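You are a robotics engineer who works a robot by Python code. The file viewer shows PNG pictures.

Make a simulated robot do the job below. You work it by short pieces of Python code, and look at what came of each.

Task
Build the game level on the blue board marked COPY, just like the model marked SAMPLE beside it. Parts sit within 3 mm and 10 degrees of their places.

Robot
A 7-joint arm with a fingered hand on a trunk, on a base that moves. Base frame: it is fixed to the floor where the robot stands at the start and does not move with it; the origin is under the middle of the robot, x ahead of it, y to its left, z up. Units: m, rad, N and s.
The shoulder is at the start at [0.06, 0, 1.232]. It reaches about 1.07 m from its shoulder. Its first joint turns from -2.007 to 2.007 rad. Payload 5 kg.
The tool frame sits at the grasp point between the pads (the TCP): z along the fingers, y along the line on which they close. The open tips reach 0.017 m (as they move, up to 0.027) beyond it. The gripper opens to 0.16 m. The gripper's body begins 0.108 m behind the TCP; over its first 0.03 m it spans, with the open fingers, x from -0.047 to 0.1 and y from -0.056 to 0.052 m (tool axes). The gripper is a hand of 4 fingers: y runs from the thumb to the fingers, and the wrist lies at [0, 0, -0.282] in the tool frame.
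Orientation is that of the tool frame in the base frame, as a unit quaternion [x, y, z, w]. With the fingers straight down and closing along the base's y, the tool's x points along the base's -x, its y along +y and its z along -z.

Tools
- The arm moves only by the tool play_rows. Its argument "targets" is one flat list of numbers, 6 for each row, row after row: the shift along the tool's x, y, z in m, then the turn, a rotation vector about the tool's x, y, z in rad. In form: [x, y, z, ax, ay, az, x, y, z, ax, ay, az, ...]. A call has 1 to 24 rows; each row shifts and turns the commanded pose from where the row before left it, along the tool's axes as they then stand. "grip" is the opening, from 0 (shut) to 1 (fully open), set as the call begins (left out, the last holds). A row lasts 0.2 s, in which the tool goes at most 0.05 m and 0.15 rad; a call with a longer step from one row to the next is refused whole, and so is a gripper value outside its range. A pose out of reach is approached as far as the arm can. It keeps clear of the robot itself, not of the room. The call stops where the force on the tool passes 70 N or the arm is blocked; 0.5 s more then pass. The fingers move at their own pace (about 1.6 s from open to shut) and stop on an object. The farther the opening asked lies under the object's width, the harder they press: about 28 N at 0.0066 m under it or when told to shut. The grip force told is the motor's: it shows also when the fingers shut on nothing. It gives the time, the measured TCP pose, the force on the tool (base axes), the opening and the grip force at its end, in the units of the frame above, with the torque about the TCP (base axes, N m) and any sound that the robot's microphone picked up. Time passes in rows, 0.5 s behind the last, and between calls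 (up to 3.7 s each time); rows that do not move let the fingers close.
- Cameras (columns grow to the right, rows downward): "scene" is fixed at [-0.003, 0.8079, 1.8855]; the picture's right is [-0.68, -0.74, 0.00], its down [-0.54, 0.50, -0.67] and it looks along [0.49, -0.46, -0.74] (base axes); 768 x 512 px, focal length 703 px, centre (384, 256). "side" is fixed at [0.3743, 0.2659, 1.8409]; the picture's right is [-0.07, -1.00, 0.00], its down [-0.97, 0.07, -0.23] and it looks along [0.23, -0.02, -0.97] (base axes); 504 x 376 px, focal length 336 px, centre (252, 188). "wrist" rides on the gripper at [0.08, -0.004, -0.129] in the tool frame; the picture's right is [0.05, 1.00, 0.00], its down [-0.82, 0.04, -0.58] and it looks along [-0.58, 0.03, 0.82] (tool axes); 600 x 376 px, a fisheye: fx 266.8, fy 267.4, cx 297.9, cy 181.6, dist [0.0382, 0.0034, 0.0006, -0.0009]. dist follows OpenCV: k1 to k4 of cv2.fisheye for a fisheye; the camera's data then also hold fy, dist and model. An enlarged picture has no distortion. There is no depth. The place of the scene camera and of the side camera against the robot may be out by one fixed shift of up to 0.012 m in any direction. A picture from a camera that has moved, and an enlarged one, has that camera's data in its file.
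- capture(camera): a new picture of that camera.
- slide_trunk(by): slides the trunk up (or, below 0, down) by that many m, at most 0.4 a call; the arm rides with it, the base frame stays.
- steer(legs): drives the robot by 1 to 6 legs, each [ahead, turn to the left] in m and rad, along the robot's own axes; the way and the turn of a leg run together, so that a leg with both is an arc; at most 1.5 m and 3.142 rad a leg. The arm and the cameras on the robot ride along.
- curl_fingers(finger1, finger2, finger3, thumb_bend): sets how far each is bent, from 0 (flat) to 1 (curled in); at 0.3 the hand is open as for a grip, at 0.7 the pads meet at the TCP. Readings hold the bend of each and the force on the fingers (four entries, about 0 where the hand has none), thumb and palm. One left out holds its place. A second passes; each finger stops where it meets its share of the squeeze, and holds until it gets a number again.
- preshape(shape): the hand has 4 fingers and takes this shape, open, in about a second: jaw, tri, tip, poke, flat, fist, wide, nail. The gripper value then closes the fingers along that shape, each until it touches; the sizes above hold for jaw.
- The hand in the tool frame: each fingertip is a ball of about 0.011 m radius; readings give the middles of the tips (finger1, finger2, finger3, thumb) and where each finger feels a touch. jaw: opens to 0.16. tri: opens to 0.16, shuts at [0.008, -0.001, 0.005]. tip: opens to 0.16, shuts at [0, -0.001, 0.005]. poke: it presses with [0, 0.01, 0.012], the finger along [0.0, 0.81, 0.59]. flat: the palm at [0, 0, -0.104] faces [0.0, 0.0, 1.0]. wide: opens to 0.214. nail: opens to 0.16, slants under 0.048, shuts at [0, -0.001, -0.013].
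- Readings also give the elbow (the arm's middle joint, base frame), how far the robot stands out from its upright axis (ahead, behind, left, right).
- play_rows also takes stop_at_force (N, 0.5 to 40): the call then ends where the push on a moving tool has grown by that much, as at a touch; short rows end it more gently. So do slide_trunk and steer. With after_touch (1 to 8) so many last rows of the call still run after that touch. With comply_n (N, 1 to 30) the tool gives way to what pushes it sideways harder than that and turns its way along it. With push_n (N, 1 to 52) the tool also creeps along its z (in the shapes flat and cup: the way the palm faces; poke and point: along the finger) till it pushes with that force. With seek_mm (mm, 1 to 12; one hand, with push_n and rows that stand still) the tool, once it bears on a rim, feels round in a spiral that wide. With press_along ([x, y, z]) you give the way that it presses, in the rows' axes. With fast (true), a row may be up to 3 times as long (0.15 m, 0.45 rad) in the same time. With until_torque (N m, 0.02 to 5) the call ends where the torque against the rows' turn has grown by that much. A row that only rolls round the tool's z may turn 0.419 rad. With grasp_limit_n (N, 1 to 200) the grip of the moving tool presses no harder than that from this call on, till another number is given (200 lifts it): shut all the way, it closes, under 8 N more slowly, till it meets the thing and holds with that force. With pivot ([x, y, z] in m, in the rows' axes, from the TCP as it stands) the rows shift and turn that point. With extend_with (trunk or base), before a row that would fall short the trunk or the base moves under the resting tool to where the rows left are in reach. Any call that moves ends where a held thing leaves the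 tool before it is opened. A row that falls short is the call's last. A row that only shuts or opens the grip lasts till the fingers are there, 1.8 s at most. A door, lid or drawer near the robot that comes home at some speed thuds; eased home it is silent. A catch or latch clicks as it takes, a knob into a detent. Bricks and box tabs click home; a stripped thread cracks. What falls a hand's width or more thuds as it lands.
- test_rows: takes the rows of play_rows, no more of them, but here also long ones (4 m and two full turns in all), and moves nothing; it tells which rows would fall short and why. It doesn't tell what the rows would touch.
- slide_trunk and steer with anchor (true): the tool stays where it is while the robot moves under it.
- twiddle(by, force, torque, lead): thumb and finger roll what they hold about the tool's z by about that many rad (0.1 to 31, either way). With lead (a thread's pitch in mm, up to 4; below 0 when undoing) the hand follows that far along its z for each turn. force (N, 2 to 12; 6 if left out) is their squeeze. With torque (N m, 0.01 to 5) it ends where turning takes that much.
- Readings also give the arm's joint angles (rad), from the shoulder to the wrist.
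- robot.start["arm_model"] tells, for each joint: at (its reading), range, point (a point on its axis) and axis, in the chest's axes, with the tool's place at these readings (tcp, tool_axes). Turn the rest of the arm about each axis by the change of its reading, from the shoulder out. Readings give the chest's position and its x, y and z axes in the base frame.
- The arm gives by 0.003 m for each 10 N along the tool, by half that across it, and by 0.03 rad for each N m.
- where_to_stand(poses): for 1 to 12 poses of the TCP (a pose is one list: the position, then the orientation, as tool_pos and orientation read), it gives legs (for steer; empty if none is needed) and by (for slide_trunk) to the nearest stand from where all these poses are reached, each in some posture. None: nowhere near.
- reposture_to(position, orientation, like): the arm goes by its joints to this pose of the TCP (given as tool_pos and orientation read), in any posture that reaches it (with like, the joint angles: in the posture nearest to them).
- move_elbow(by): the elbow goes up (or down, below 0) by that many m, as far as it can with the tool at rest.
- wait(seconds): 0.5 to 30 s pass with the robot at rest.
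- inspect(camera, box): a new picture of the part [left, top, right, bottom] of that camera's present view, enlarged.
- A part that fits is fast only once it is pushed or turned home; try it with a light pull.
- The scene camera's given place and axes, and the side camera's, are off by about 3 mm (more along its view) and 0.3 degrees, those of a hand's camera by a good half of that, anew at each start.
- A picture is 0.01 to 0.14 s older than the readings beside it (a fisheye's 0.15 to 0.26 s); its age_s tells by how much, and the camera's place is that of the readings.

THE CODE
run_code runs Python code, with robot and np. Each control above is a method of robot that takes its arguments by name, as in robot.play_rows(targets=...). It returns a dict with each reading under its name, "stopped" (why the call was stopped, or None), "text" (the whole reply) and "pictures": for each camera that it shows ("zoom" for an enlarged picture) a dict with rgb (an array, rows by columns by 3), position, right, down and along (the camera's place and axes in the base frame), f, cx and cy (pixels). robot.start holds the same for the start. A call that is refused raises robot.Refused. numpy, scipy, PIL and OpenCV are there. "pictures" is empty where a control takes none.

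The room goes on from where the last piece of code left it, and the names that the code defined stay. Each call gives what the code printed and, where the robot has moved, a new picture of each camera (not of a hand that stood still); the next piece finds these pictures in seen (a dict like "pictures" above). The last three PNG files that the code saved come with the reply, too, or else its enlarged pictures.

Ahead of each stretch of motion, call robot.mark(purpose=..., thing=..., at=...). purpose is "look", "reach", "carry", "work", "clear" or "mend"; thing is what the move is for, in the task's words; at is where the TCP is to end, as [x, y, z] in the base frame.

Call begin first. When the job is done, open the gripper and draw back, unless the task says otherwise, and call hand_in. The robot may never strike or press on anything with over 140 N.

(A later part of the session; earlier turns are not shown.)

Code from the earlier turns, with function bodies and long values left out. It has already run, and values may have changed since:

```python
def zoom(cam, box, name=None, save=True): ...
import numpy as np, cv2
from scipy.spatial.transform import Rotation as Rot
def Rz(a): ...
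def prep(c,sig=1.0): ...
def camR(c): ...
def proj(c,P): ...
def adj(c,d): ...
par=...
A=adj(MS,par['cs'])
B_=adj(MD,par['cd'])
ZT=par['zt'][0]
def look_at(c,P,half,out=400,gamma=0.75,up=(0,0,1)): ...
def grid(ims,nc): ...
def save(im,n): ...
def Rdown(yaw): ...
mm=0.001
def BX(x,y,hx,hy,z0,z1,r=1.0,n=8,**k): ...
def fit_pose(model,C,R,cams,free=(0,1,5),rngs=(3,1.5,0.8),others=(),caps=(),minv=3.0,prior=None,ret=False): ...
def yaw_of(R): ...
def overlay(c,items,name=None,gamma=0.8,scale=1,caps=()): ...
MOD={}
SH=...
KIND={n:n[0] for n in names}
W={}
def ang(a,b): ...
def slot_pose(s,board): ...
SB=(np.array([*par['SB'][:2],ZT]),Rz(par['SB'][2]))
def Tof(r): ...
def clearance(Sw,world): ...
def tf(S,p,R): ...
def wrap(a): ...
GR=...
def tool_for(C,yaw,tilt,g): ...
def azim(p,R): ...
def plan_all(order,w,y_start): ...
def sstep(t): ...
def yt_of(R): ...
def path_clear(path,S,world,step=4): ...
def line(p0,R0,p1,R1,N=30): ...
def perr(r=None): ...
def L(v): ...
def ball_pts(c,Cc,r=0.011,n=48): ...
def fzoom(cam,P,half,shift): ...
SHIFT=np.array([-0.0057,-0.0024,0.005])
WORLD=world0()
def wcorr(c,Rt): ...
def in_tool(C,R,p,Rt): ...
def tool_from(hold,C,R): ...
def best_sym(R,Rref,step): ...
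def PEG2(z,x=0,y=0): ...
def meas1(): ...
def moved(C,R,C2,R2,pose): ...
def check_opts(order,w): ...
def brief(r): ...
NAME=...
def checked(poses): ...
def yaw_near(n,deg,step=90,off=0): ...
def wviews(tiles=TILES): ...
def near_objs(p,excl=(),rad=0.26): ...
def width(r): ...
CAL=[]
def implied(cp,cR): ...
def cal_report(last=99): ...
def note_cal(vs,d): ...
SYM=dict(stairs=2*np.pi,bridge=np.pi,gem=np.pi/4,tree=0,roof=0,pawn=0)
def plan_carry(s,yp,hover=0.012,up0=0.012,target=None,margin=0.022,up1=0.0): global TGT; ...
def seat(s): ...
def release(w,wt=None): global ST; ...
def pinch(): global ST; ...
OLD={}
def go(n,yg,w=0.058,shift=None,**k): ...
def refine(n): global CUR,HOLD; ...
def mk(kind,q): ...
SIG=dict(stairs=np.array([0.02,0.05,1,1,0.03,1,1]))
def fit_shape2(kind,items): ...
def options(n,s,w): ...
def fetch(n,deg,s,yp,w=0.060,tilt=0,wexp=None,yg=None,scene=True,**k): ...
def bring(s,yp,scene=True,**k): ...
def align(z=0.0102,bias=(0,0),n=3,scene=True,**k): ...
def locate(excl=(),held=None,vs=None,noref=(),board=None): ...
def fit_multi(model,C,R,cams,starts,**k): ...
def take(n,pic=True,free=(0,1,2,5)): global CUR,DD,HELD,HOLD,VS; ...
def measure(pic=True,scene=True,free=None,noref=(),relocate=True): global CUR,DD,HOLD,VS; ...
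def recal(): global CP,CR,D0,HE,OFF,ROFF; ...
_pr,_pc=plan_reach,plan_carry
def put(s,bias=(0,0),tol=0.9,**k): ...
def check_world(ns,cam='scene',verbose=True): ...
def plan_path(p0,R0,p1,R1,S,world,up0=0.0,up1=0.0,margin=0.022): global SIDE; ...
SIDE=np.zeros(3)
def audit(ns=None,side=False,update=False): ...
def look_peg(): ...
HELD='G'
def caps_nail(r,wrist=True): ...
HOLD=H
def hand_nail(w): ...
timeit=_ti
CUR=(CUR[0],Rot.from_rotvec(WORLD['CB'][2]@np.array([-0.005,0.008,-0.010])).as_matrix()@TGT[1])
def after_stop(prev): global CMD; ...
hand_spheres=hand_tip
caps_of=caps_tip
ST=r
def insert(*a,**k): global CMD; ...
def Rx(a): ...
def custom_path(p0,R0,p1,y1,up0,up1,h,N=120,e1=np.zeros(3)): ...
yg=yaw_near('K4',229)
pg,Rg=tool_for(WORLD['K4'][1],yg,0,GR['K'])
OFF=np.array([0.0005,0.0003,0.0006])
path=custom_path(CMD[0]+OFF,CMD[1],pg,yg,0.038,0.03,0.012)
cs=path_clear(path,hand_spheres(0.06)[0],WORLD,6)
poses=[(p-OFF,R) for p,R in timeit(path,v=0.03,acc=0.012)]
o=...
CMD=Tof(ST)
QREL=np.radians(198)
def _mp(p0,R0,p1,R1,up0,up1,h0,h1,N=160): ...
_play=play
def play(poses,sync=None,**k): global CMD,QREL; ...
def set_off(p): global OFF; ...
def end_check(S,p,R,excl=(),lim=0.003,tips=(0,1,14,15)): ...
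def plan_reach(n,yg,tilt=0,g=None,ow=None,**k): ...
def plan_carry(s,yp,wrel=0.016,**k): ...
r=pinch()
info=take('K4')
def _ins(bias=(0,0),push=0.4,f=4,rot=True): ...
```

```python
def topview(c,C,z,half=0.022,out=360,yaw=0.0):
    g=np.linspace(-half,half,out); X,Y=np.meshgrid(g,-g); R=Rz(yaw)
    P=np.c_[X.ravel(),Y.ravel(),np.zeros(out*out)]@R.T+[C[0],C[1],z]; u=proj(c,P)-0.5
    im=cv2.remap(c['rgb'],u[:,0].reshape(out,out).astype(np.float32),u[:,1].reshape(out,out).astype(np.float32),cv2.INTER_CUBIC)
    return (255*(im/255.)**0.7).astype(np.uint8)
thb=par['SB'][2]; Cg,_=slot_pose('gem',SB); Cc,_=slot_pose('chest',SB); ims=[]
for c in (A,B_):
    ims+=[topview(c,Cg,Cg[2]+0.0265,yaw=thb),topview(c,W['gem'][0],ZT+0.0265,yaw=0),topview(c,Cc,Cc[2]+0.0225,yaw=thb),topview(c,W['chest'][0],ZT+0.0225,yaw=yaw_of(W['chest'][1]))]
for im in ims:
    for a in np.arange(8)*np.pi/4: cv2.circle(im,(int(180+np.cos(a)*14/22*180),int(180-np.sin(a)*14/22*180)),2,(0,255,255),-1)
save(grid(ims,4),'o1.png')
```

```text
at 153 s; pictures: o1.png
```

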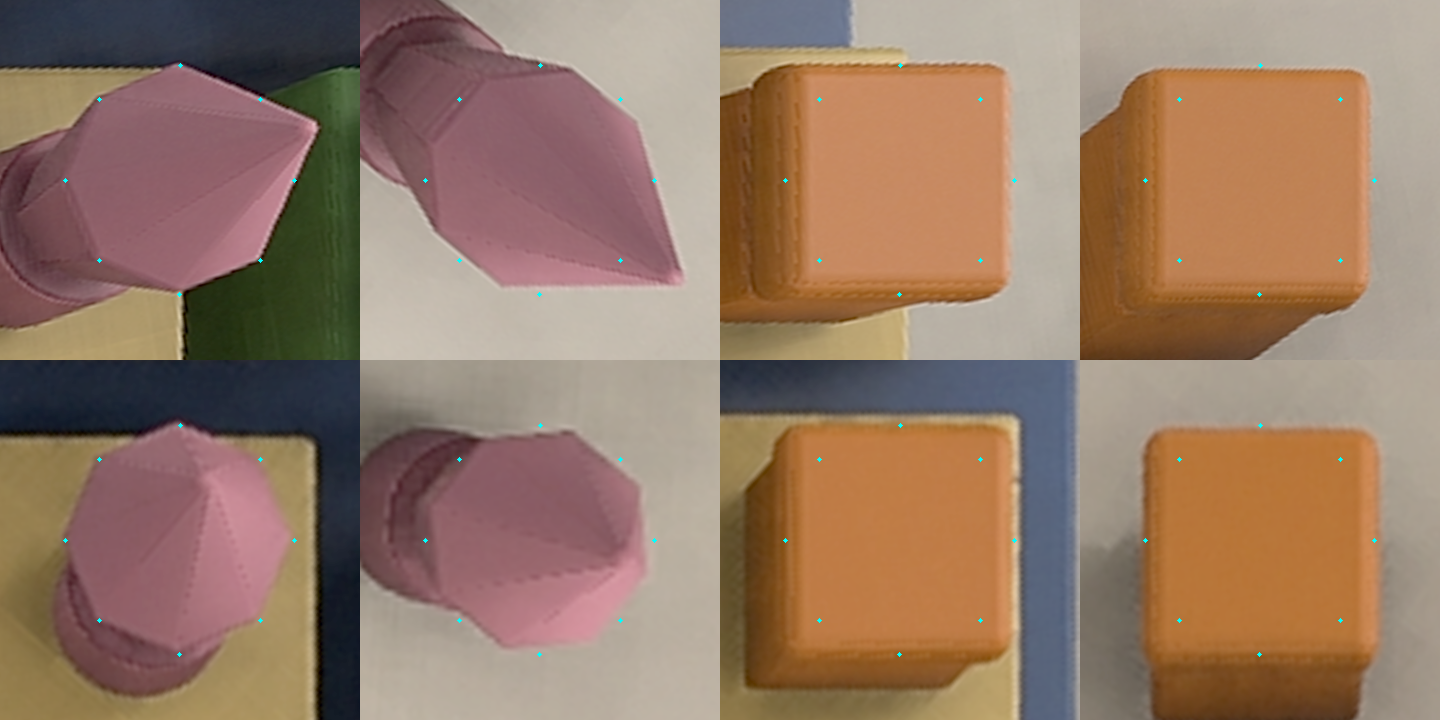

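```python
WORLD['gem']=(WORLD['gem'][0],WORLD['gem'][1],Rz(np.radians(28.0)))
for n,v in o.items(): WORLD[n]=v
SUP=dict(chest=['y03_'],pawn=['y00_'],gem=['y11_'],t13=['g13_'],g20=['k20_'],t20=['g20_'],tower=['k23_'],roof=['tower_'],bf=['g02_','g12_'],bb=['k21_','k22_'])
TOPZ=dict(y03_=0.0238,y00_=0.0238,y11_=0.0238,g13_=0.0238,k20_=0.0479,g20_=0.0238,k23_=0.0479,tower_=0.0462,g02_=0.0238,g12_=0.0238,k21_=0.0479,k22_=0.0479)
def target_of(s):
    su=SUP[s]; Cs,Rs=slot_pose(s,WORLD['CB'][1:]); P=[WORLD[n][1] for n in su]
    C=np.r_[np.mean(P,0)[:2],Cs[2]]
    if len(su)==2: return C,Rz(ang(P[0],P[1]))
    dy=wrap(4*(yaw_of(WORLD[su[0]][2])-yaw_of(Rs)))/4
    return C,Rz(dy*(0.6 if s!='gem' else 0))@Rs
CURSLOT=None
_meas=measure
def measure(**k):
    "as before, but first re-fit the part(s) beneath in the same wrist view"
    global TGT,VS,DD
    if CURSLOT not in SUP: return _meas(**k)
    p,Rt=Tof(ST); held=(MOD[HELD],p+Rt@HOLD[0],Rt@HOLD[1])
    vs,d,info=locate(held=held); VS,DD=vs,d; print('cam',(d*1000).round(1),info['inl'],info['n'],info['med'])
    cams=[]
    for c0 in vs: c=adj(c0,d); c['_im']=prep(c0); cams.append(c)
    pi,Ri=implied(cams[-1]['position'],camR(cams[-1])); held=(MOD[HELD],pi+Ri@HOLD[0],Ri@HOLD[1]); caps=[(a+d[:3],b) for a,b in caps_of(ST)]
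    for n in SUP[CURSLOT]:
        m,C,R=WORLD[n]; ob=list(near_objs(C,[n],0.15).values())+[held]
        C2,R2,info=fit_pose(m,C,R,cams if len(SUP[CURSLOT])==2 else cams[-1:],free=(0,1,5) if n!='tower_' else (0,1),caps=caps,others=ob,rngs=(1.2,0.7),minv=1.2,prior=np.array([.0005]*3+[.02]*3))
        print(' support',n,((C2-C)@WORLD['CB'][2]*1000).round(2),round(wrap(yaw_of(R2)-yaw_of(R))*1000),info); WORLD[n]=(m,C2,R2)
    Cs,Rs=target_of(CURSLOT); TGT=(Cs,best_sym(Rs,TGT[1],SYM.get(HELD,np.pi/2)))
    return _meas(relocate=False,**k)
def bring(s,yp,scene=True,**k):
    global CURSLOT
    CURSLOT=s
    poses,pe=plan_carry(s,yp,target=target_of(s) if s in SUP else None,**k)
    robot.mark(purpose='carry',thing=NAME[HELD],at=L(pe))
    r=play(poses+[poses[-1]]*3,test=False); brief(r); assert not r['stopped']
    measure(scene=scene); cal_report(1)
GR['chest']=(0.027,0.0158)
poses,pg=go('chest',yaw_near('chest',124),w=0.057)
release(0.057)
robot.mark(purpose='reach',thing='orange chest',at=L(pg))
r=play(poses,test=False); brief(r); assert not r['stopped'] and max(r['finger forces'])<3,r.get('touch')
r=pinch(); info=take('chest')
```

```text
reach chest h (0.1, 0.04, -0.05) rows 16 zmax 0.878 end clearance (np.float64(0.02202583329286954), 'S_t20')
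open [-0.0001, 0.0409, 0.0061] [-0.0004, -0.0394, 0.0052] [0.0, 0.0, 0.0, 0.1, 0.0, 0.1]
  raw err mm [-0.7 -1.   0.4] mrad [ 5.  -2.6  4.9]
t 157.3 [0.8097, 0.5119, 0.7718] err mm [-0.4 -0.6  0.2] mrad [ 3.  -1.6  2.9] w 0.1583 F [0.7, 0.4, 0.3] bend [0.0, 0.55, 0.0, 0.55] ff [0.0, 0.0, 0.0, 0.0, 0.1, 0.0] q [-0.695, 1.456, 0.199, 0.712, -0.552, 1.155, -1.639]  
t 158.5 [0.8101, 0.5119, 0.7719] err mm [-0.  -0.6  0.3] mrad [-1.4 -0.9  4.8] w 0.1386 F [-0.03, 0.0, 0.06] bend [0.0, 0.63, 0.0, 0.65] ff [0.0, 3.3, 0.0, 0.1, 3.4, 0.0] q [-0.693, 1.456, 0.201, 0.714, -0.552, 1.154, -1.639]  
[-0.0005, 0.0257, 0.0049] [-0.0005, -0.0226, 0.0041] [None, [0.0003, 0.0171, 0.0054], None, [0.0, -0.0121, 0.004]]
moved [-2.4  0.1 -0.7] [0. 0. 3.] {'n': [44], 'med': 0.124, 'inl': 38, 'sc': np.float64(24.0)} hold [ 0.9  1.4 20.9]
at 159 s; pictures: scene, wrist, side, o1.png
```

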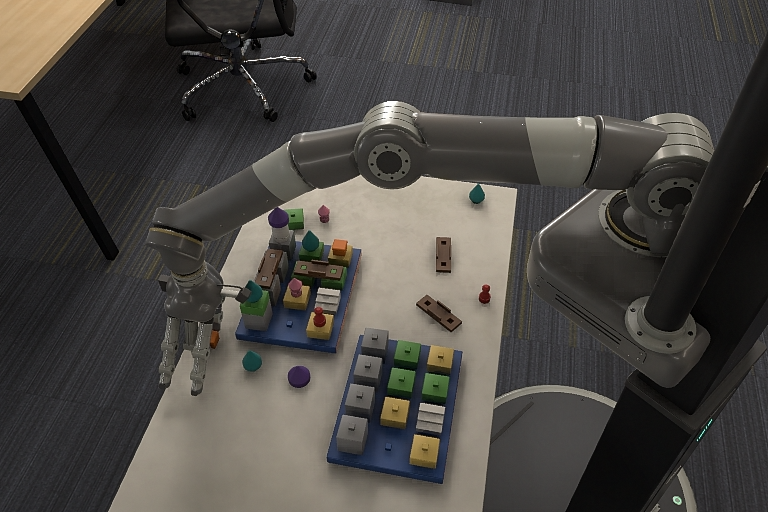

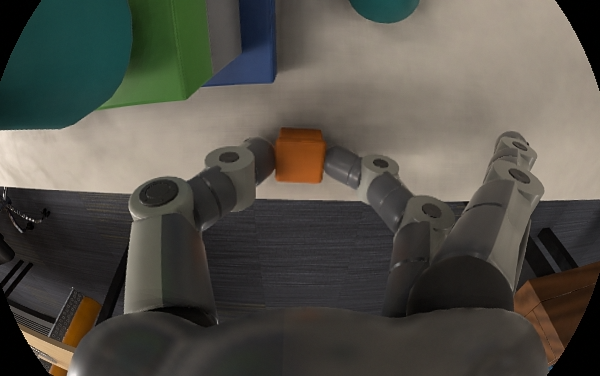

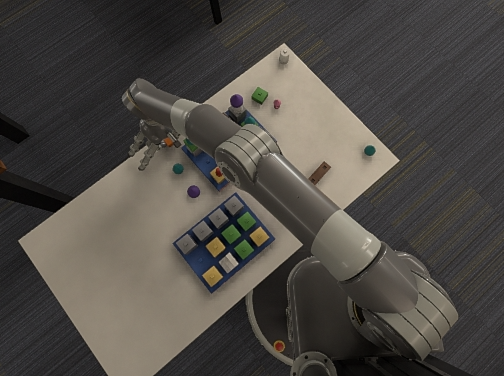

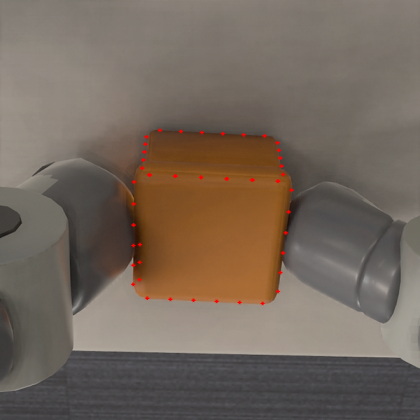

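```python
_mk2=mk
def mk(kind,q):
    if kind=='chest': return [BX(0,0,q[0],q[0],0,q[1]+1,1.0,8),BX(0,0,q[2],q[2],q[1],q[3],1.6,8,vert=False)]
    return _mk2(kind,q)
SH['chest']=[13,16.5,14.2,23.5]; MOD['chest']=mk('chest',SH['chest'])
WORLD['chest']=OLD['chest']
vs,d,info=locate(['chest'],OLD['chest'],board=False); print(d*1000,info); del WORLD['chest']
z=wcorr(zoom('wrist',[260,115,340,195]),Tof(ST)[1]); vs[-1]=z; VS,DD=vs,d
CUR=(CUR[0]+d[:3],CUR[1]); SIG['chest']=np.array([0.7,2,0.7,1.0])
refine('chest')
ims=[overlay(adj(z,d),[(MOD['chest'],*CUR)],gamma=0.6)]
for c in (A,B_):
    C,R,info=fit_pose(MOD['chest'],*W['chest'],[c],rngs=(1,0.7)); ims.append(overlay(look_at(c,C+[0,0,0.012],0.028,600),[(MOD['chest'],C,R)],gamma=1))
save(np.hstack(ims),'o1.png')
```

```text
starts [(69, 88), (70, 90), (50, 68), (77, 100), (39, 52)]
[ 0.8568  1.3935  1.5157 -4.7577 -5.6684  3.3297] {'n': 100, 'inl': 77, 'med': 0.112, 'sd': array([0.33, 0.18, 0.2 , 1.61, 2.75, 1.19])}
chest [13.  16.5 14.2 23.5] -> [12.96 16.23 14.43 22.4 ] 0.6678983277644608
moved [-0.6  1.4  0.2] [-0. -2.  4.] {'n': [54], 'med': 0.038, 'inl': 51}
[0.0004 0.0016 0.0216]
at 159 s; pictures: o1.png
```

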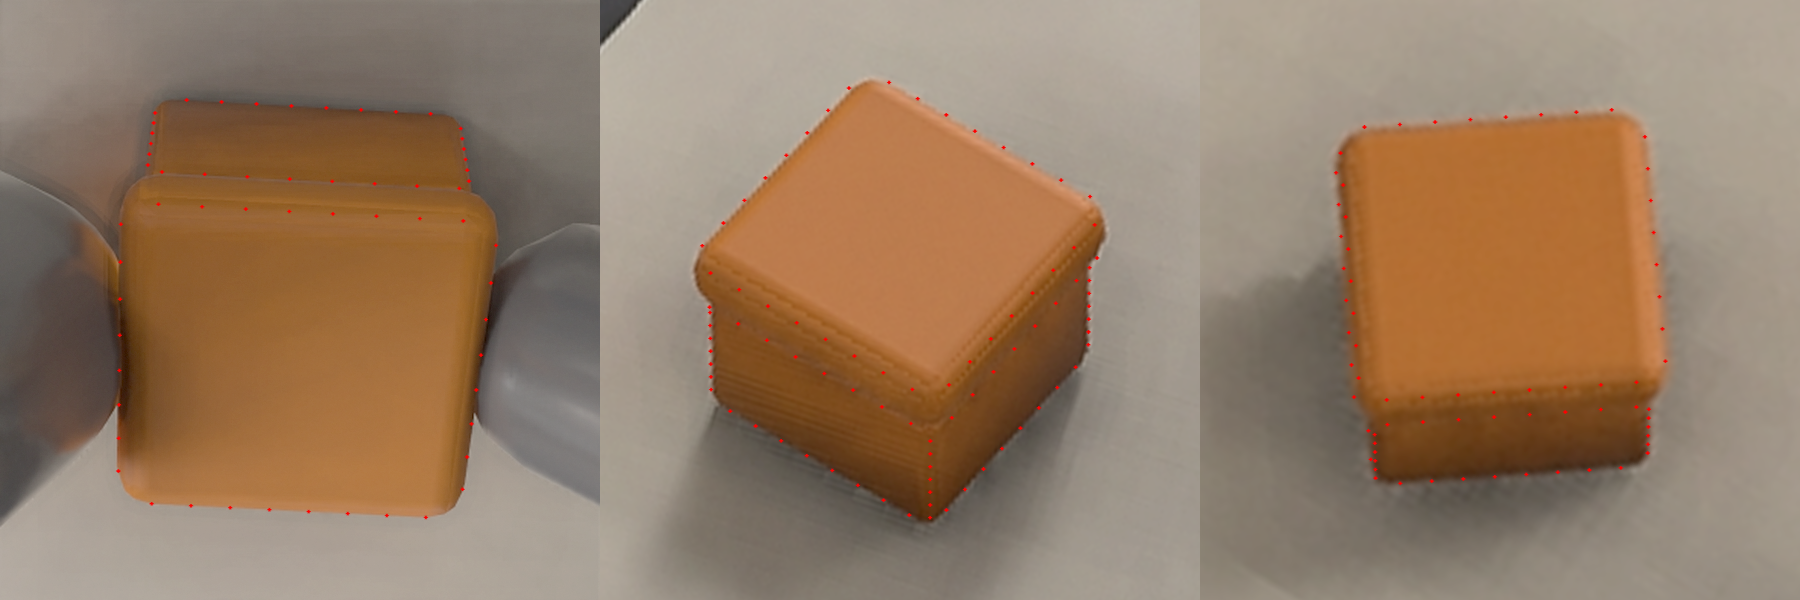

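```python
bring('chest',-54)
```

```text
carry chest yaw -53.8 h (0.25, 0.1, -0.05) rows 28 zmax 0.939 seat clearance (np.float64(0.005850380296286602), 'y03_', np.int64(0))
  end (np.float64(0.011524608198960326), 'g02_', np.int64(14))
  raw err mm [-0.7  1.7  0.5] mrad [-0.3  1.1  3.5]
t 165.3 [0.4601, 0.2343, 0.8301] err mm [-0.4  1.   0.3] mrad [-0.2  0.6  2.1] w 0.1376 F [0.17, 0.47, -0.48] bend [0.0, 0.63, 0.0, 0.66] ff [0.0, 4.2, 0.0, 0.0, 4.4, 0.0] q [-0.822, 0.689, 0.075, 2.501, 0.808, -0.065, 1.04]  
cam [ 1.6 -1.   1.   1.2  2.4 -2.7] 465 540 0.114
 support y03_ [-0.2  0.   0. ] -1 {'n': [51], 'med': 0.047, 'inl': 56}
slip [-0.2  1.6  0.9] [  6. -11.   0.] hold [ 0.3  3.2 22.5]
WRIST uvz [ 1.59 -1.39 11.28] rot [-16.   10.3   2.2] {'n': [53], 'med': 0.072, 'inl': 48, 'sc': np.float64(35.8)}
SCENE uvz [ 1.59 -1.04 11.28] {'n': [13], 'med': 0.05, 'inl': 14}
yaw  -54 [0.46  0.232 0.83 ] vs cmd [-0.9 -0.9  0.7] [0.8 6.3 0.8] vs meas [-0.5 -1.9  0.4] [ 1.   5.6 -1.3]
at 165 s; pictures: scene, wrist, side, o1.png
```

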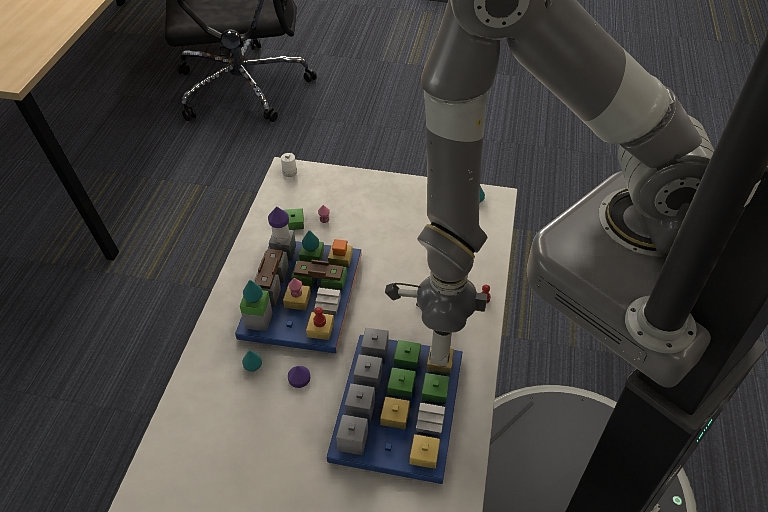

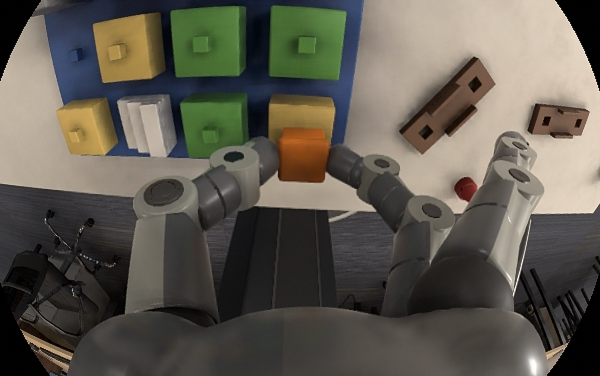

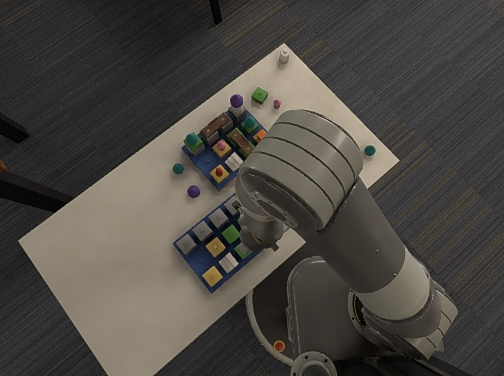

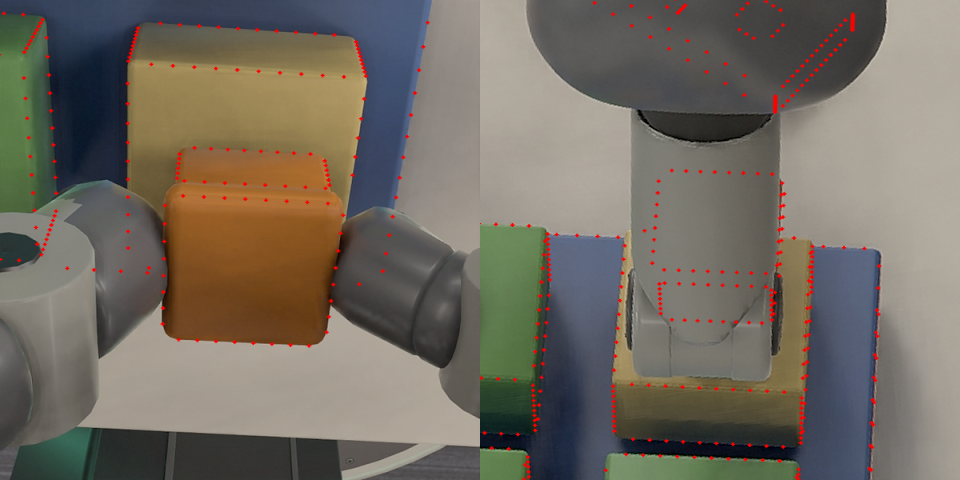

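```python
def fine(box=(258,112,342,196),free=None,pic=True):
    global CUR,HOLD
    z=wcorr(zoom('wrist',list(box)),Tof(ST)[1]); c=adj(z,DD); pi,Ri=implied(c['position'],camR(c)); Rc=WORLD['CB'][2]
    caps=[(a+DD[:3],b-0.001) for a,b in caps_of(ST)]
    if free is None: free=range(6) if SYM.get(HELD,1) and HELD!='gem' else range(5)
    al=CUR[0]-c['position']; al/=np.linalg.norm(al)
    (C,R,info),sc=fit_multi(MOD[HELD],*CUR,[c],[al*a*mm for a in(0,1,-1,2,-2)],free=free,caps=caps,rngs=(1.0,0.6,0.4),minv=1.2)
    print('FINE uvz',((C-TGT[0])@Rc*1000).round(2),'rot',(Rot.from_matrix(R@TGT[1].T).as_rotvec()@Rc*1000).round(1),info,'hold',(in_tool(C,R,pi,Ri)[0]*1000).round(1))
    if pic: overlay(c,[(MOD[HELD],C,R)],'o1.png',gamma=0.6)
    return C,R
Cf,Rf=fine()
```

```text
FINE uvz [ 1.53 -1.2  11.85] rot [-35.1   7.8   4.3] {'n': [46], 'med': 0.037, 'inl': 45, 'sc': np.float64(39.0)} hold [ 0.4  3.2 21.9]
at 165 s; pictures: o1.png
```

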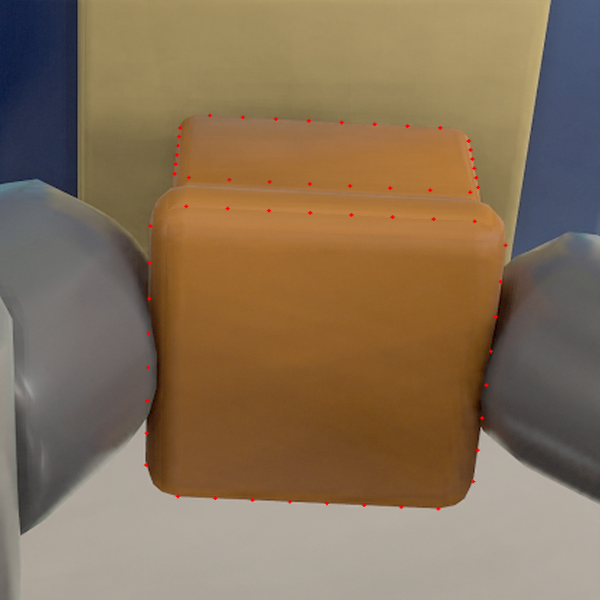

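```python
CUR=((Cf+CUR[0])/2,Rot.from_rotvec(WORLD['CB'][2]@np.array([-0.006,0.008,0.003])).as_matrix()@TGT[1])
put('chest',tol=1.2)
GR['pawn']=(0.014,0.0275)
poses,pg=go('pawn',np.radians(-80),w=0.044,tilt=-9,up1=0.02)
release(0.044)
robot.mark(purpose='reach',thing='red pawn',at=L(pg))
r=play(poses+[poses[-1]]*2,test=False); brief(r); assert not r['stopped'] and max(r['finger forces'])<3,r.get('touch')
def peek(n,box=(245,100,355,210),pic=True):
    "where the part stands in the open hand"
    p,Rt=Tof(ST); z=wcorr(zoom('wrist',list(box)),Rt); kd=KIND[n]; C0,R0=WORLD[n][1:]
    fr=(0,1,2) if not SYM.get(kd,1) or kd=='gem' else (0,1,2,5)
    (C,R,info),sc=fit_multi(MOD[kd],C0+[0,0,-0.001],R0,[z],[Rt[:,0]*a*mm+Rt[:,1]*b*mm for a in(0,2,-2) for b in(0,2,-2)],free=fr,rngs=(2,1.2,0.7),minv=1.2,caps=caps_of(ST))
    pi,Ri=implied(z['position'],camR(z)); h=GR[kd][1]; q=in_tool(C+[0,0,h],R,pi,Ri)[0]
    print('seen',((C-C0)*1000).round(1),info,'grasp point in tool',(q*1000).round(1))
    if pic: overlay(z,[(MOD[kd],C,R)],'o1.png',gamma=0.6,scale=0.8)
    return q
q=peek('pawn')
```

```text
t 167.3 [0.4605, 0.2345, 0.8193] err mm [ 0.1 -0.9  1.5] mrad [-1.1 -3.7 -1.2] w 0.1376 F [-0.16, 0.18, -0.32] bend [0.0, 0.63, 0.0, 0.66] ff [0.0, 4.3, 0.1, 0.0, 4.4, 0.1] q [-0.817, 0.73, 0.098, 2.487, 0.826, -0.115, 1.066]  
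cam [ 0.2 -1.9  1.3  0.1  1.3 -2.2] 466 546 0.09
 support y03_ [-0.06  0.01  0.  ] 2 {'n': [48], 'med': 0.026, 'inl': 54}
slip [ 0.2 -0.1 -0.5] [-2. -4. -3.] hold [ 0.5  3.1 22.1]
WRIST uvz [-0.36  0.26  0.3 ] rot [-11.   -4.9  -2.3] {'n': [49], 'med': 0.071, 'inl': 48, 'sc': np.float64(35.9)}
SEATED chest
reach pawn h (0.04, 0.07, 0) rows 10 zmax 0.863 end clearance (np.float64(0.03743468426524066), 'b2')
open [-0.0002, 0.0312, 0.0068] [-0.0001, -0.0339, 0.0039] [0.1, 0.0, 0.1, 0.0, 0.1, 0.0]
  raw err mm [-0.6 -0.9  0.4] mrad [-3.9 -2.6  2.6]
t 170.9 [0.5191, 0.0402, 0.7835] err mm [-0.4 -0.5  0.3] mrad [-2.4 -1.6  1.6] w 0.1504 F [0.33, 0.0, -0.1] bend [0.0, 0.59, 0.0, 0.59] ff [0.0, 0.1, 0.0, 0.1, 0.1, 0.1] q [-0.148, 0.857, 0.023, 2.461, 0.791, -0.035, 0.785]  
seen [ 0.2  2.8 -0.6] {'n': [136], 'med': 0.136, 'inl': 110, 'sc': np.float64(68.0)} grasp point in tool [ 0.7 -1.8  5.2]
at 171 s; pictures: scene, wrist, side, o1.png
```

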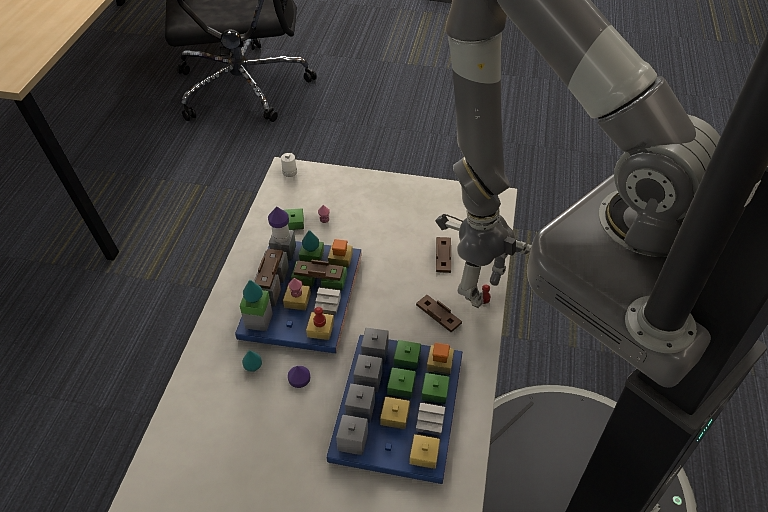

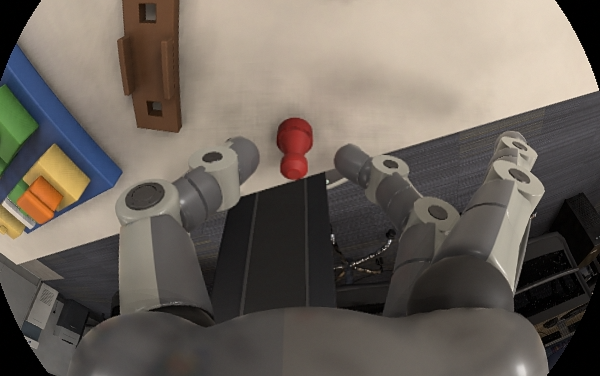

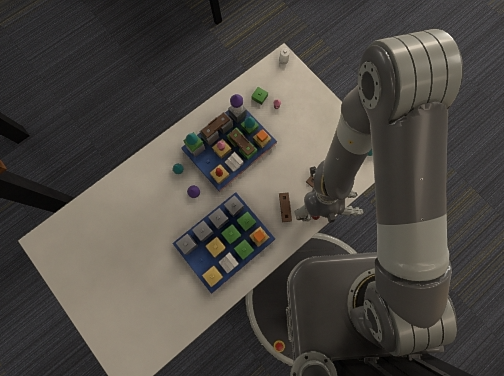

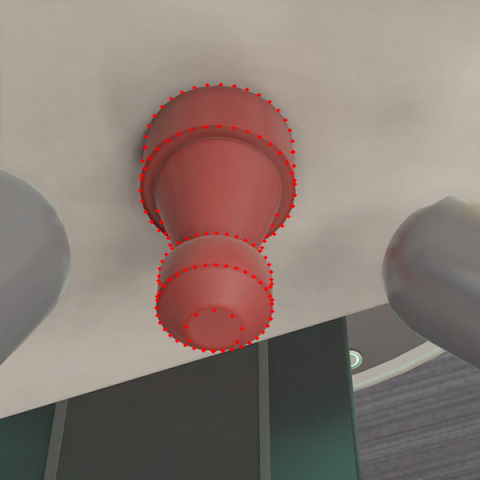

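```python
def pinch(b=0.75):
    global ST
    r=robot.curl_fingers(finger1=0.0,finger2=b,finger3=0.0,thumb_bend=b); ST=r; brief(r); print(r['fingertips'][1],r['fingertips'][3],r.get('touch')); return r
r=pinch(0.78); info=take('pawn')
TGT=(OLD['pawn'][1],OLD['pawn'][2]); Cf,Rf=fine()
```

```text
t 172.2 [0.519, 0.04, 0.7837] err mm [-0.5 -0.7  0.5] mrad [-2.4 -1.6  1.6] w 0.1311 F [-0.07, -0.13, -0.03] bend [0.0, 0.66, 0.0, 0.67] ff [0.1, 4.0, 0.1, 0.0, 4.0, 0.0] q [-0.147, 0.855, 0.023, 2.461, 0.791, -0.035, 0.785]  
[0.0005, 0.02, 0.0034] [-0.0002, -0.0151, 0.0019] [None, [-0.0012, 0.0116, 0.0006], None, [0.0011, -0.0043, 0.0011]]
moved [ 0.7 -2.5 -1.3] [0. 0. 0.] {'n': [94], 'med': 0.148, 'inl': 70, 'sc': np.float64(46.1)} hold [ 4.8  3.3 33.3]
FINE uvz [ 2.61 -0.48 -1.1 ] rot [  0.7 -22.5  -0. ] {'n': [115], 'med': 0.085, 'inl': 108, 'sc': np.float64(72.0)} hold [ 5.2  3.3 33.1]
at 172 s; pictures: scene, wrist, side, o1.png
```

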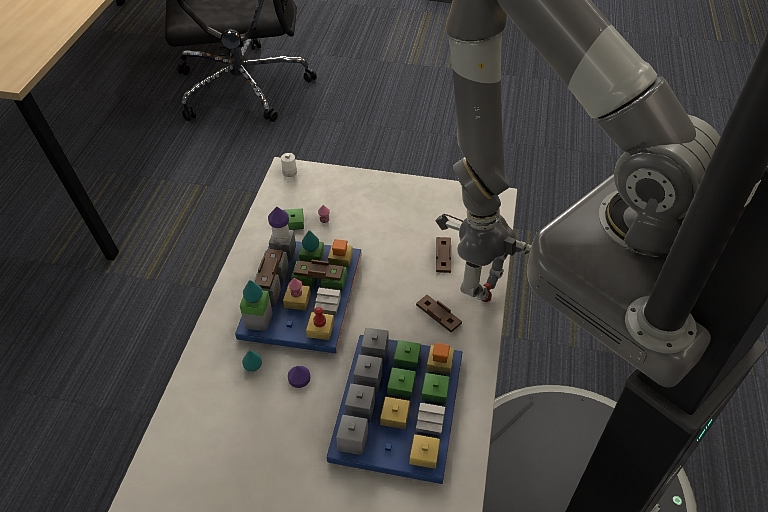

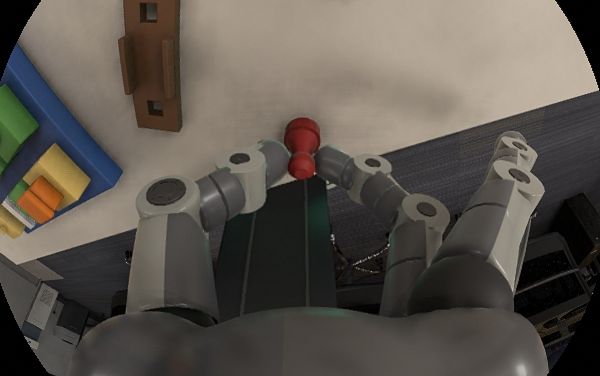

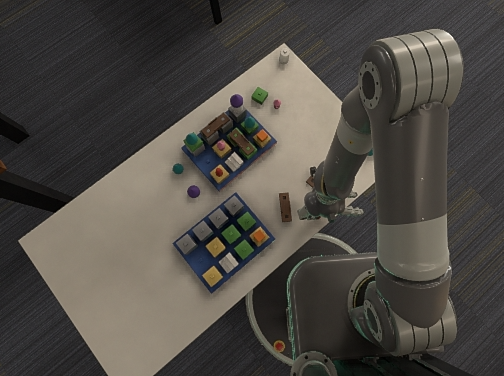

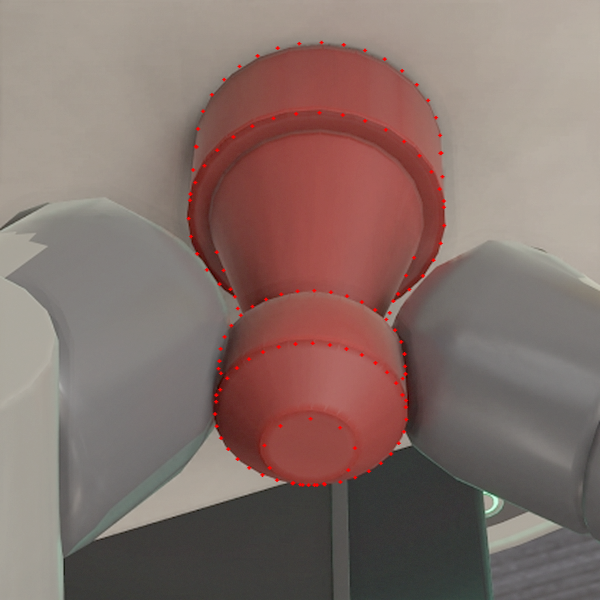

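```python
c=adj(VS[-1],DD); HOLD=in_tool(Cf,Rf,*implied(c['position'],camR(c)))
bring('pawn',-65,up0=0.008); Cf,Rf=fine(pic=False)
```

```text
carry pawn yaw -65.0 h (0.07, 0.1, -0.05) rows 14 zmax 0.888 seat clearance (np.float64(0.013745965701730596), 'y00_', np.int64(0))
  end (np.float64(0.015380396438460208), 'g02_', np.int64(28))
  raw err mm [-0.1 -0.5  1.3] mrad [-0.3  1.9  0.8]
t 175.7 [0.3509, 0.3849, 0.8428] err mm [-0.  -0.3  0.8] mrad [-0.2  1.1  0.5] w 0.1295 F [-0.46, 0.01, -0.1] bend [0.0, 0.66, 0.0, 0.68] ff [0.0, 5.5, 0.0, 0.0, 5.4, 0.0] q [-1.456, 0.744, -0.187, 2.18, 0.593, 0.478, 1.641]  
cam [ 1.4  0.1  1.8  0.   2.2 -2.2] 673 837 0.143
 support y00_ [0.13 0.74 0.  ] -1 {'n': [38], 'med': 0.06, 'inl': 43}
slip [-0.1  2.6  0.3] [-18.  -1.   3.] hold [ 5.1  5.9 33.4]
WRIST uvz [ 2.28 -1.24 11.97] rot [ -6.3 -15.2  -3.5] {'n': [104], 'med': 0.128, 'inl': 90, 'sc': np.float64(55.1)}
SCENE uvz [ 2.28 -1.08 11.97] {'n': [79], 'med': 0.215, 'inl': 52}
yaw  -65 [0.351 0.386 0.843] vs cmd [0.  0.7 0.5] [ 1.3  2.7 -3.8] vs meas [ 0.1  1.  -0.2] [ 1.5  1.6 -4.3]
FINE uvz [ 2.36 -0.68 13.07] rot [-22.  -10.9  -3.3] {'n': [110], 'med': 0.128, 'inl': 100, 'sc': np.float64(61.6)} hold [ 5.5  5.8 32.3]
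at 176 s; pictures: scene, wrist, side, o1.png
```

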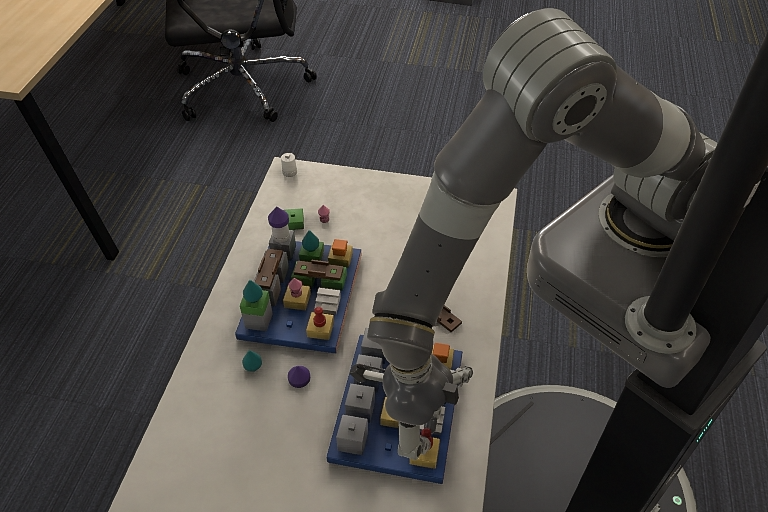

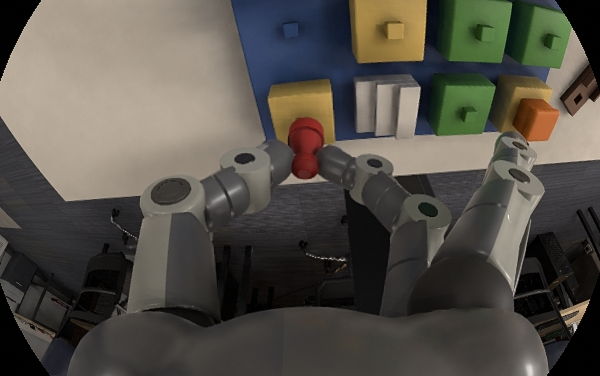

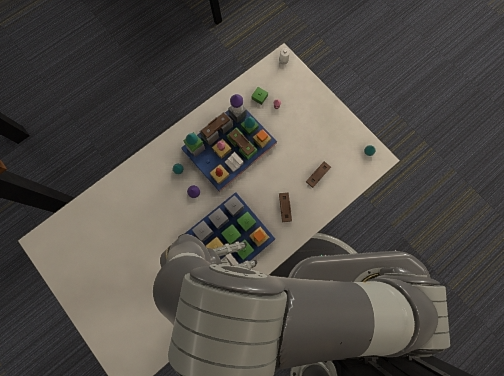

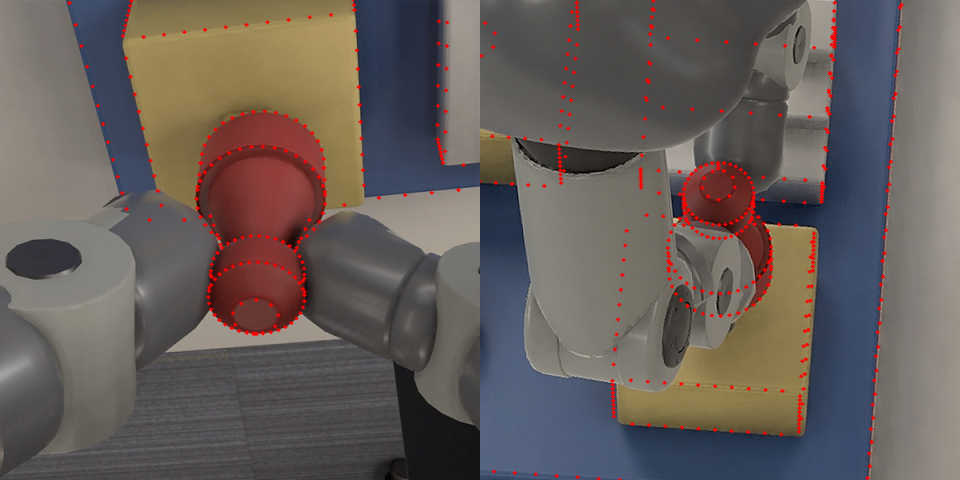

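```python
CUR=(CUR[0]*0.7+Cf*0.3,CUR[1])
r=insert(f=2.5); measure(); Cf,Rf=fine(pic=False)
```

```text
STOPPED stopped in row 8: the force on the tool changed by as much as was asked; the commanded pose now lies on the row's line, as far along as the tool got
t 177.7 [0.3506, 0.3882, 0.8317] err mm [0. 0. 0.] mrad [0. 0. 0.] w 0.1283 F [-0.3, 1.3, 0.4] bend [0.0, 0.67, 0.0, 0.68] ff [0.0, 4.6, 0.0, 0.0, 5.1, 0.0] q [-1.431, 0.764, -0.159, 2.175, 0.625, 0.442, 1.621] stopped in row 8: the force on the tool changed by as much as was asked; the commanded pose now lies on the row's line, as far along as the tool got 
cam [-0.   0.7  2.2  0.7  0.5 -2.5] 638 797 0.135
 support y00_ [0.05 0.07 0.  ] 4 {'n': [44], 'med': 0.056, 'inl': 47}
slip [-2.7  0.4  2.7] [-2. 21. -0.] hold [ 2.4  6.2 36.2]
WRIST uvz [-0.82 -3.35 -0.32] rot [ 20.1 -11.1  -3. ] {'n': [48], 'med': 0.128, 'inl': 37, 'sc': np.float64(23.7)}
SCENE uvz [-0.35 -2.85 -0.32] {'n': [33], 'med': 0.226, 'inl': 22}
FINE uvz [-2.16 -6.88 -5.58] rot [ 76.7 -11.3  -2.9] {'n': [57], 'med': 0.141, 'inl': 49, 'sc': np.float64(29.1)} hold [-0.4  5.8 42. ]
at 178 s; pictures: scene, wrist, side, o1.png
```

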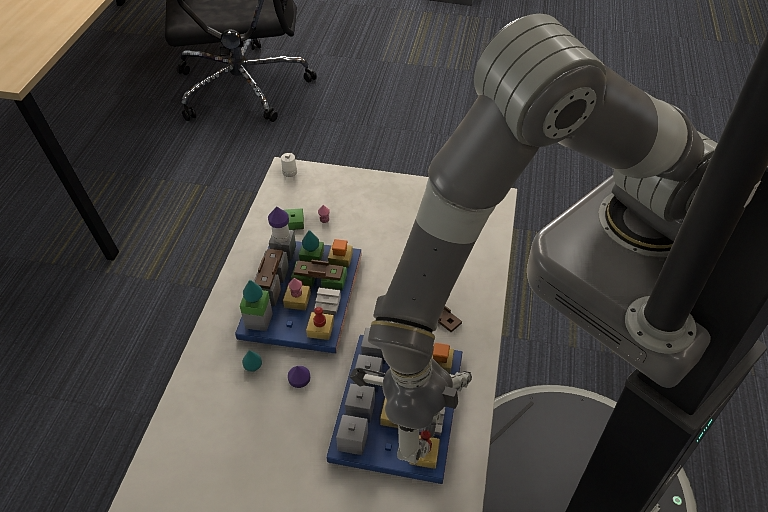

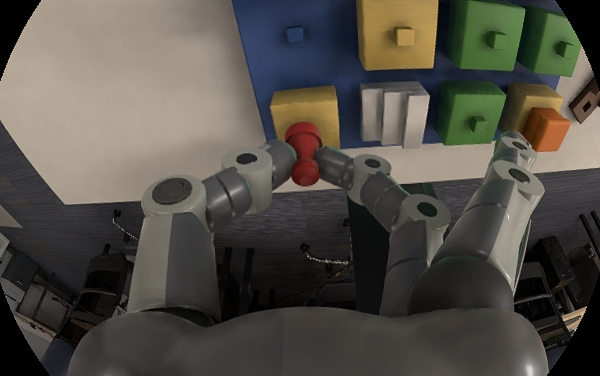

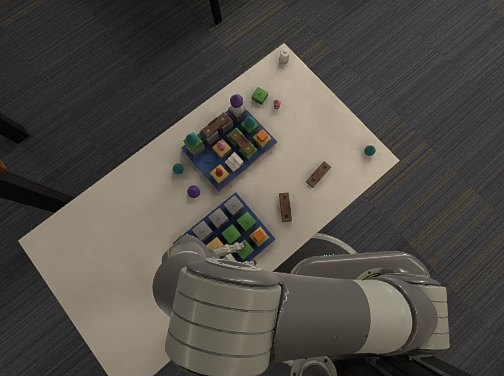

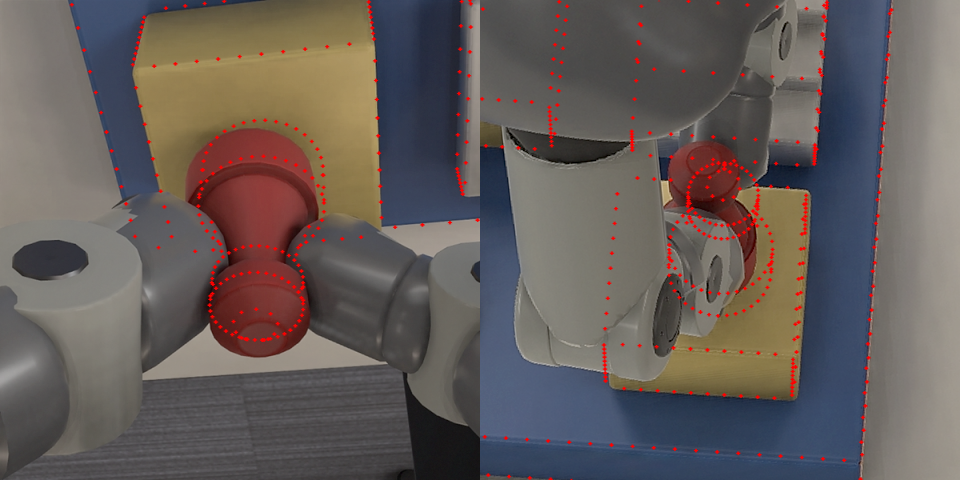

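```python
CAL.pop()
def refit(Cg,Rg,dzs=(0,),scene=True,box=(252,106,348,202),tilts=(0,)):
    global CUR,HOLD
    z=wcorr(zoom('wrist',list(box)),Tof(ST)[1]); c=adj(z,DD); pi,Ri=implied(c['position'],camR(c)); Rc=WORLD['CB'][2]
    caps=[(a+DD[:3],b-0.002) for a,b in caps_of(ST)]; free=range(6) if SYM.get(HELD,1) and HELD!='gem' else range(5); res=[]
    for t in tilts:
        R0=Rot.from_rotvec(Ri[:,1]*t).as_matrix()@Rg
        (C,R,info),sc=fit_multi(MOD[HELD],Cg,R0,[c],[np.array([0,0,a*mm]) for a in dzs],free=free,caps=caps,rngs=(2.0,1.0,0.6,0.4),minv=1.2); res.append((C,R,info))
    C,R,info=max(res,key=lambda r:r[2]['sc'])
    print('REFIT uvz',((C-TGT[0])@Rc*1000).round(2),'rot',(Rot.from_matrix(R@TGT[1].T).as_rotvec()@Rc*1000).round(1),info,'hold',(in_tool(C,R,pi,Ri)[0]*1000).round(1))
    CUR=(C,R); HOLD=in_tool(C,R,pi,Ri); ims=[overlay(c,[(MOD[HELD],C,R)],gamma=0.6)]
    if scene: ims.append(overlay(look_at(fzoom('scene',C+[0,0,0.015],0.05,SHIFT),C+[0,0,0.015],0.035,600,1.0),[(MOD[HELD],C,R)],gamma=0.7))
    save(np.hstack(ims),'o1.png')
refit(TGT[0],TGT[1],dzs=(4,5.5,7,8.5),tilts=(0,0.06,-0.06))
print(ST['fingertips'],ST['touch'],ST['contact_force'])
```

```text
REFIT uvz [-2.34 -0.26  7.35] rot [ 7.9 56.8 -4.5] {'n': [90], 'med': 0.063, 'inl': 81, 'sc': np.float64(60.1)} hold [ 3.9  3.9 28.2]
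[[0.03, 0.1257, -0.0172], [0.0001, 0.0185, 0.0013], [-0.03, 0.1269, -0.017], [-0.0003, -0.0118, 0.0007]] [None, [0.0002, 0.0107, 0.0031], None, [-0.0008, -0.0025, 0.0021]] [-0.3, 1.3, 0.4]
at 178 s; pictures: o1.png
```

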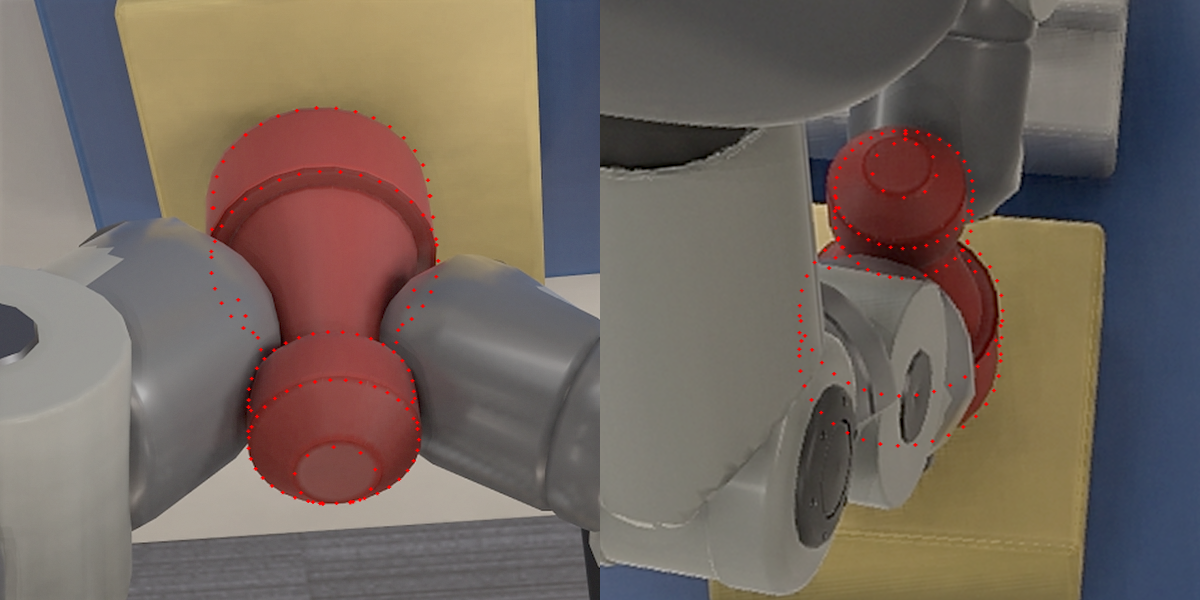

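```python
robot.mark(purpose='mend',thing='red pawn',at=L(tool_from(HOLD,TGT[0],best_sym(TGT[1],CUR[1],0))[0]))
def realign(z=0.0098,lift=0.0025,bias=(0,0),dyaw=0.0,lev=1.0,n=2):
    C,R=CUR; Cs,Rs=TGT; Rc=WORLD['CB'][2]
    if not SYM.get(HELD,1): Rs=best_sym(Rs,R,0)@Rz(dyaw)
    Rs=Rot.from_rotvec((1-lev)*Rot.from_matrix(R@Rs.T).as_rotvec()*[1,1,0]).as_matrix()@Rs
    p0=(CMD[0]+[0,0,lift],CMD[1]); p1=moved(C,R,Cs+Rc@np.array([bias[0]*mm,bias[1]*mm,z]),Rs,CMD)
    ln=line(*p0,*p1,101); poses=([p0] if lift else [])+[ln[int(100*sstep((i+1)/n))] for i in range(n)]
    r=play(poses+[poses[-1]]*4,test=False); brief(r); return r
realign(z=0.0102,lift=0.003,lev=0.8); measure(pic=False); refit(*CUR,dzs=(0,1,-1))
```

```text
t 179.2 [0.3533, 0.386, 0.835] err mm [ 1.7 -0.5  1.6] mrad [-0.6  1.1 -1.5] w 0.1283 F [-0.17, 0.04, -0.24] bend [0.0, 0.67, 0.0, 0.68] ff [0.0, 4.5, 0.0, 0.0, 4.8, 0.0] q [-1.504, 0.77, -0.222, 2.154, 0.567, 0.499, 1.682]  
starts [(632, 821), (451, 667), (633, 821), (638, 819), (631, 822)]
cam [-0.4 -0.7  1.1 -0.6  0.2 -3.8] 638 819 0.13
 support y00_ [0.02 0.03 0.  ] 0 {'n': [42], 'med': 0.068, 'inl': 37}
slip [ 0.2 -0.5 -0.3] [16. -8. -3.] hold [ 4.   3.4 27.9]
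WRIST uvz [-0.3  -0.03 10.79] rot [-2.4 30.7 -5.4] {'n': [89], 'med': 0.081, 'inl': 74, 'sc': np.float64(55.5)}
SCENE uvz [ 0.05  0.32 10.79] {'n': [84], 'med': 0.179, 'inl': 68}
REFIT uvz [-0.23  0.67 12.  ] rot [-19.   34.3  -5.6] {'n': [104], 'med': 0.08, 'inl': 92, 'sc': np.float64(66.9)} hold [ 4.5  3.3 26.6]
at 179 s; pictures: scene, wrist, side, o1.png
```

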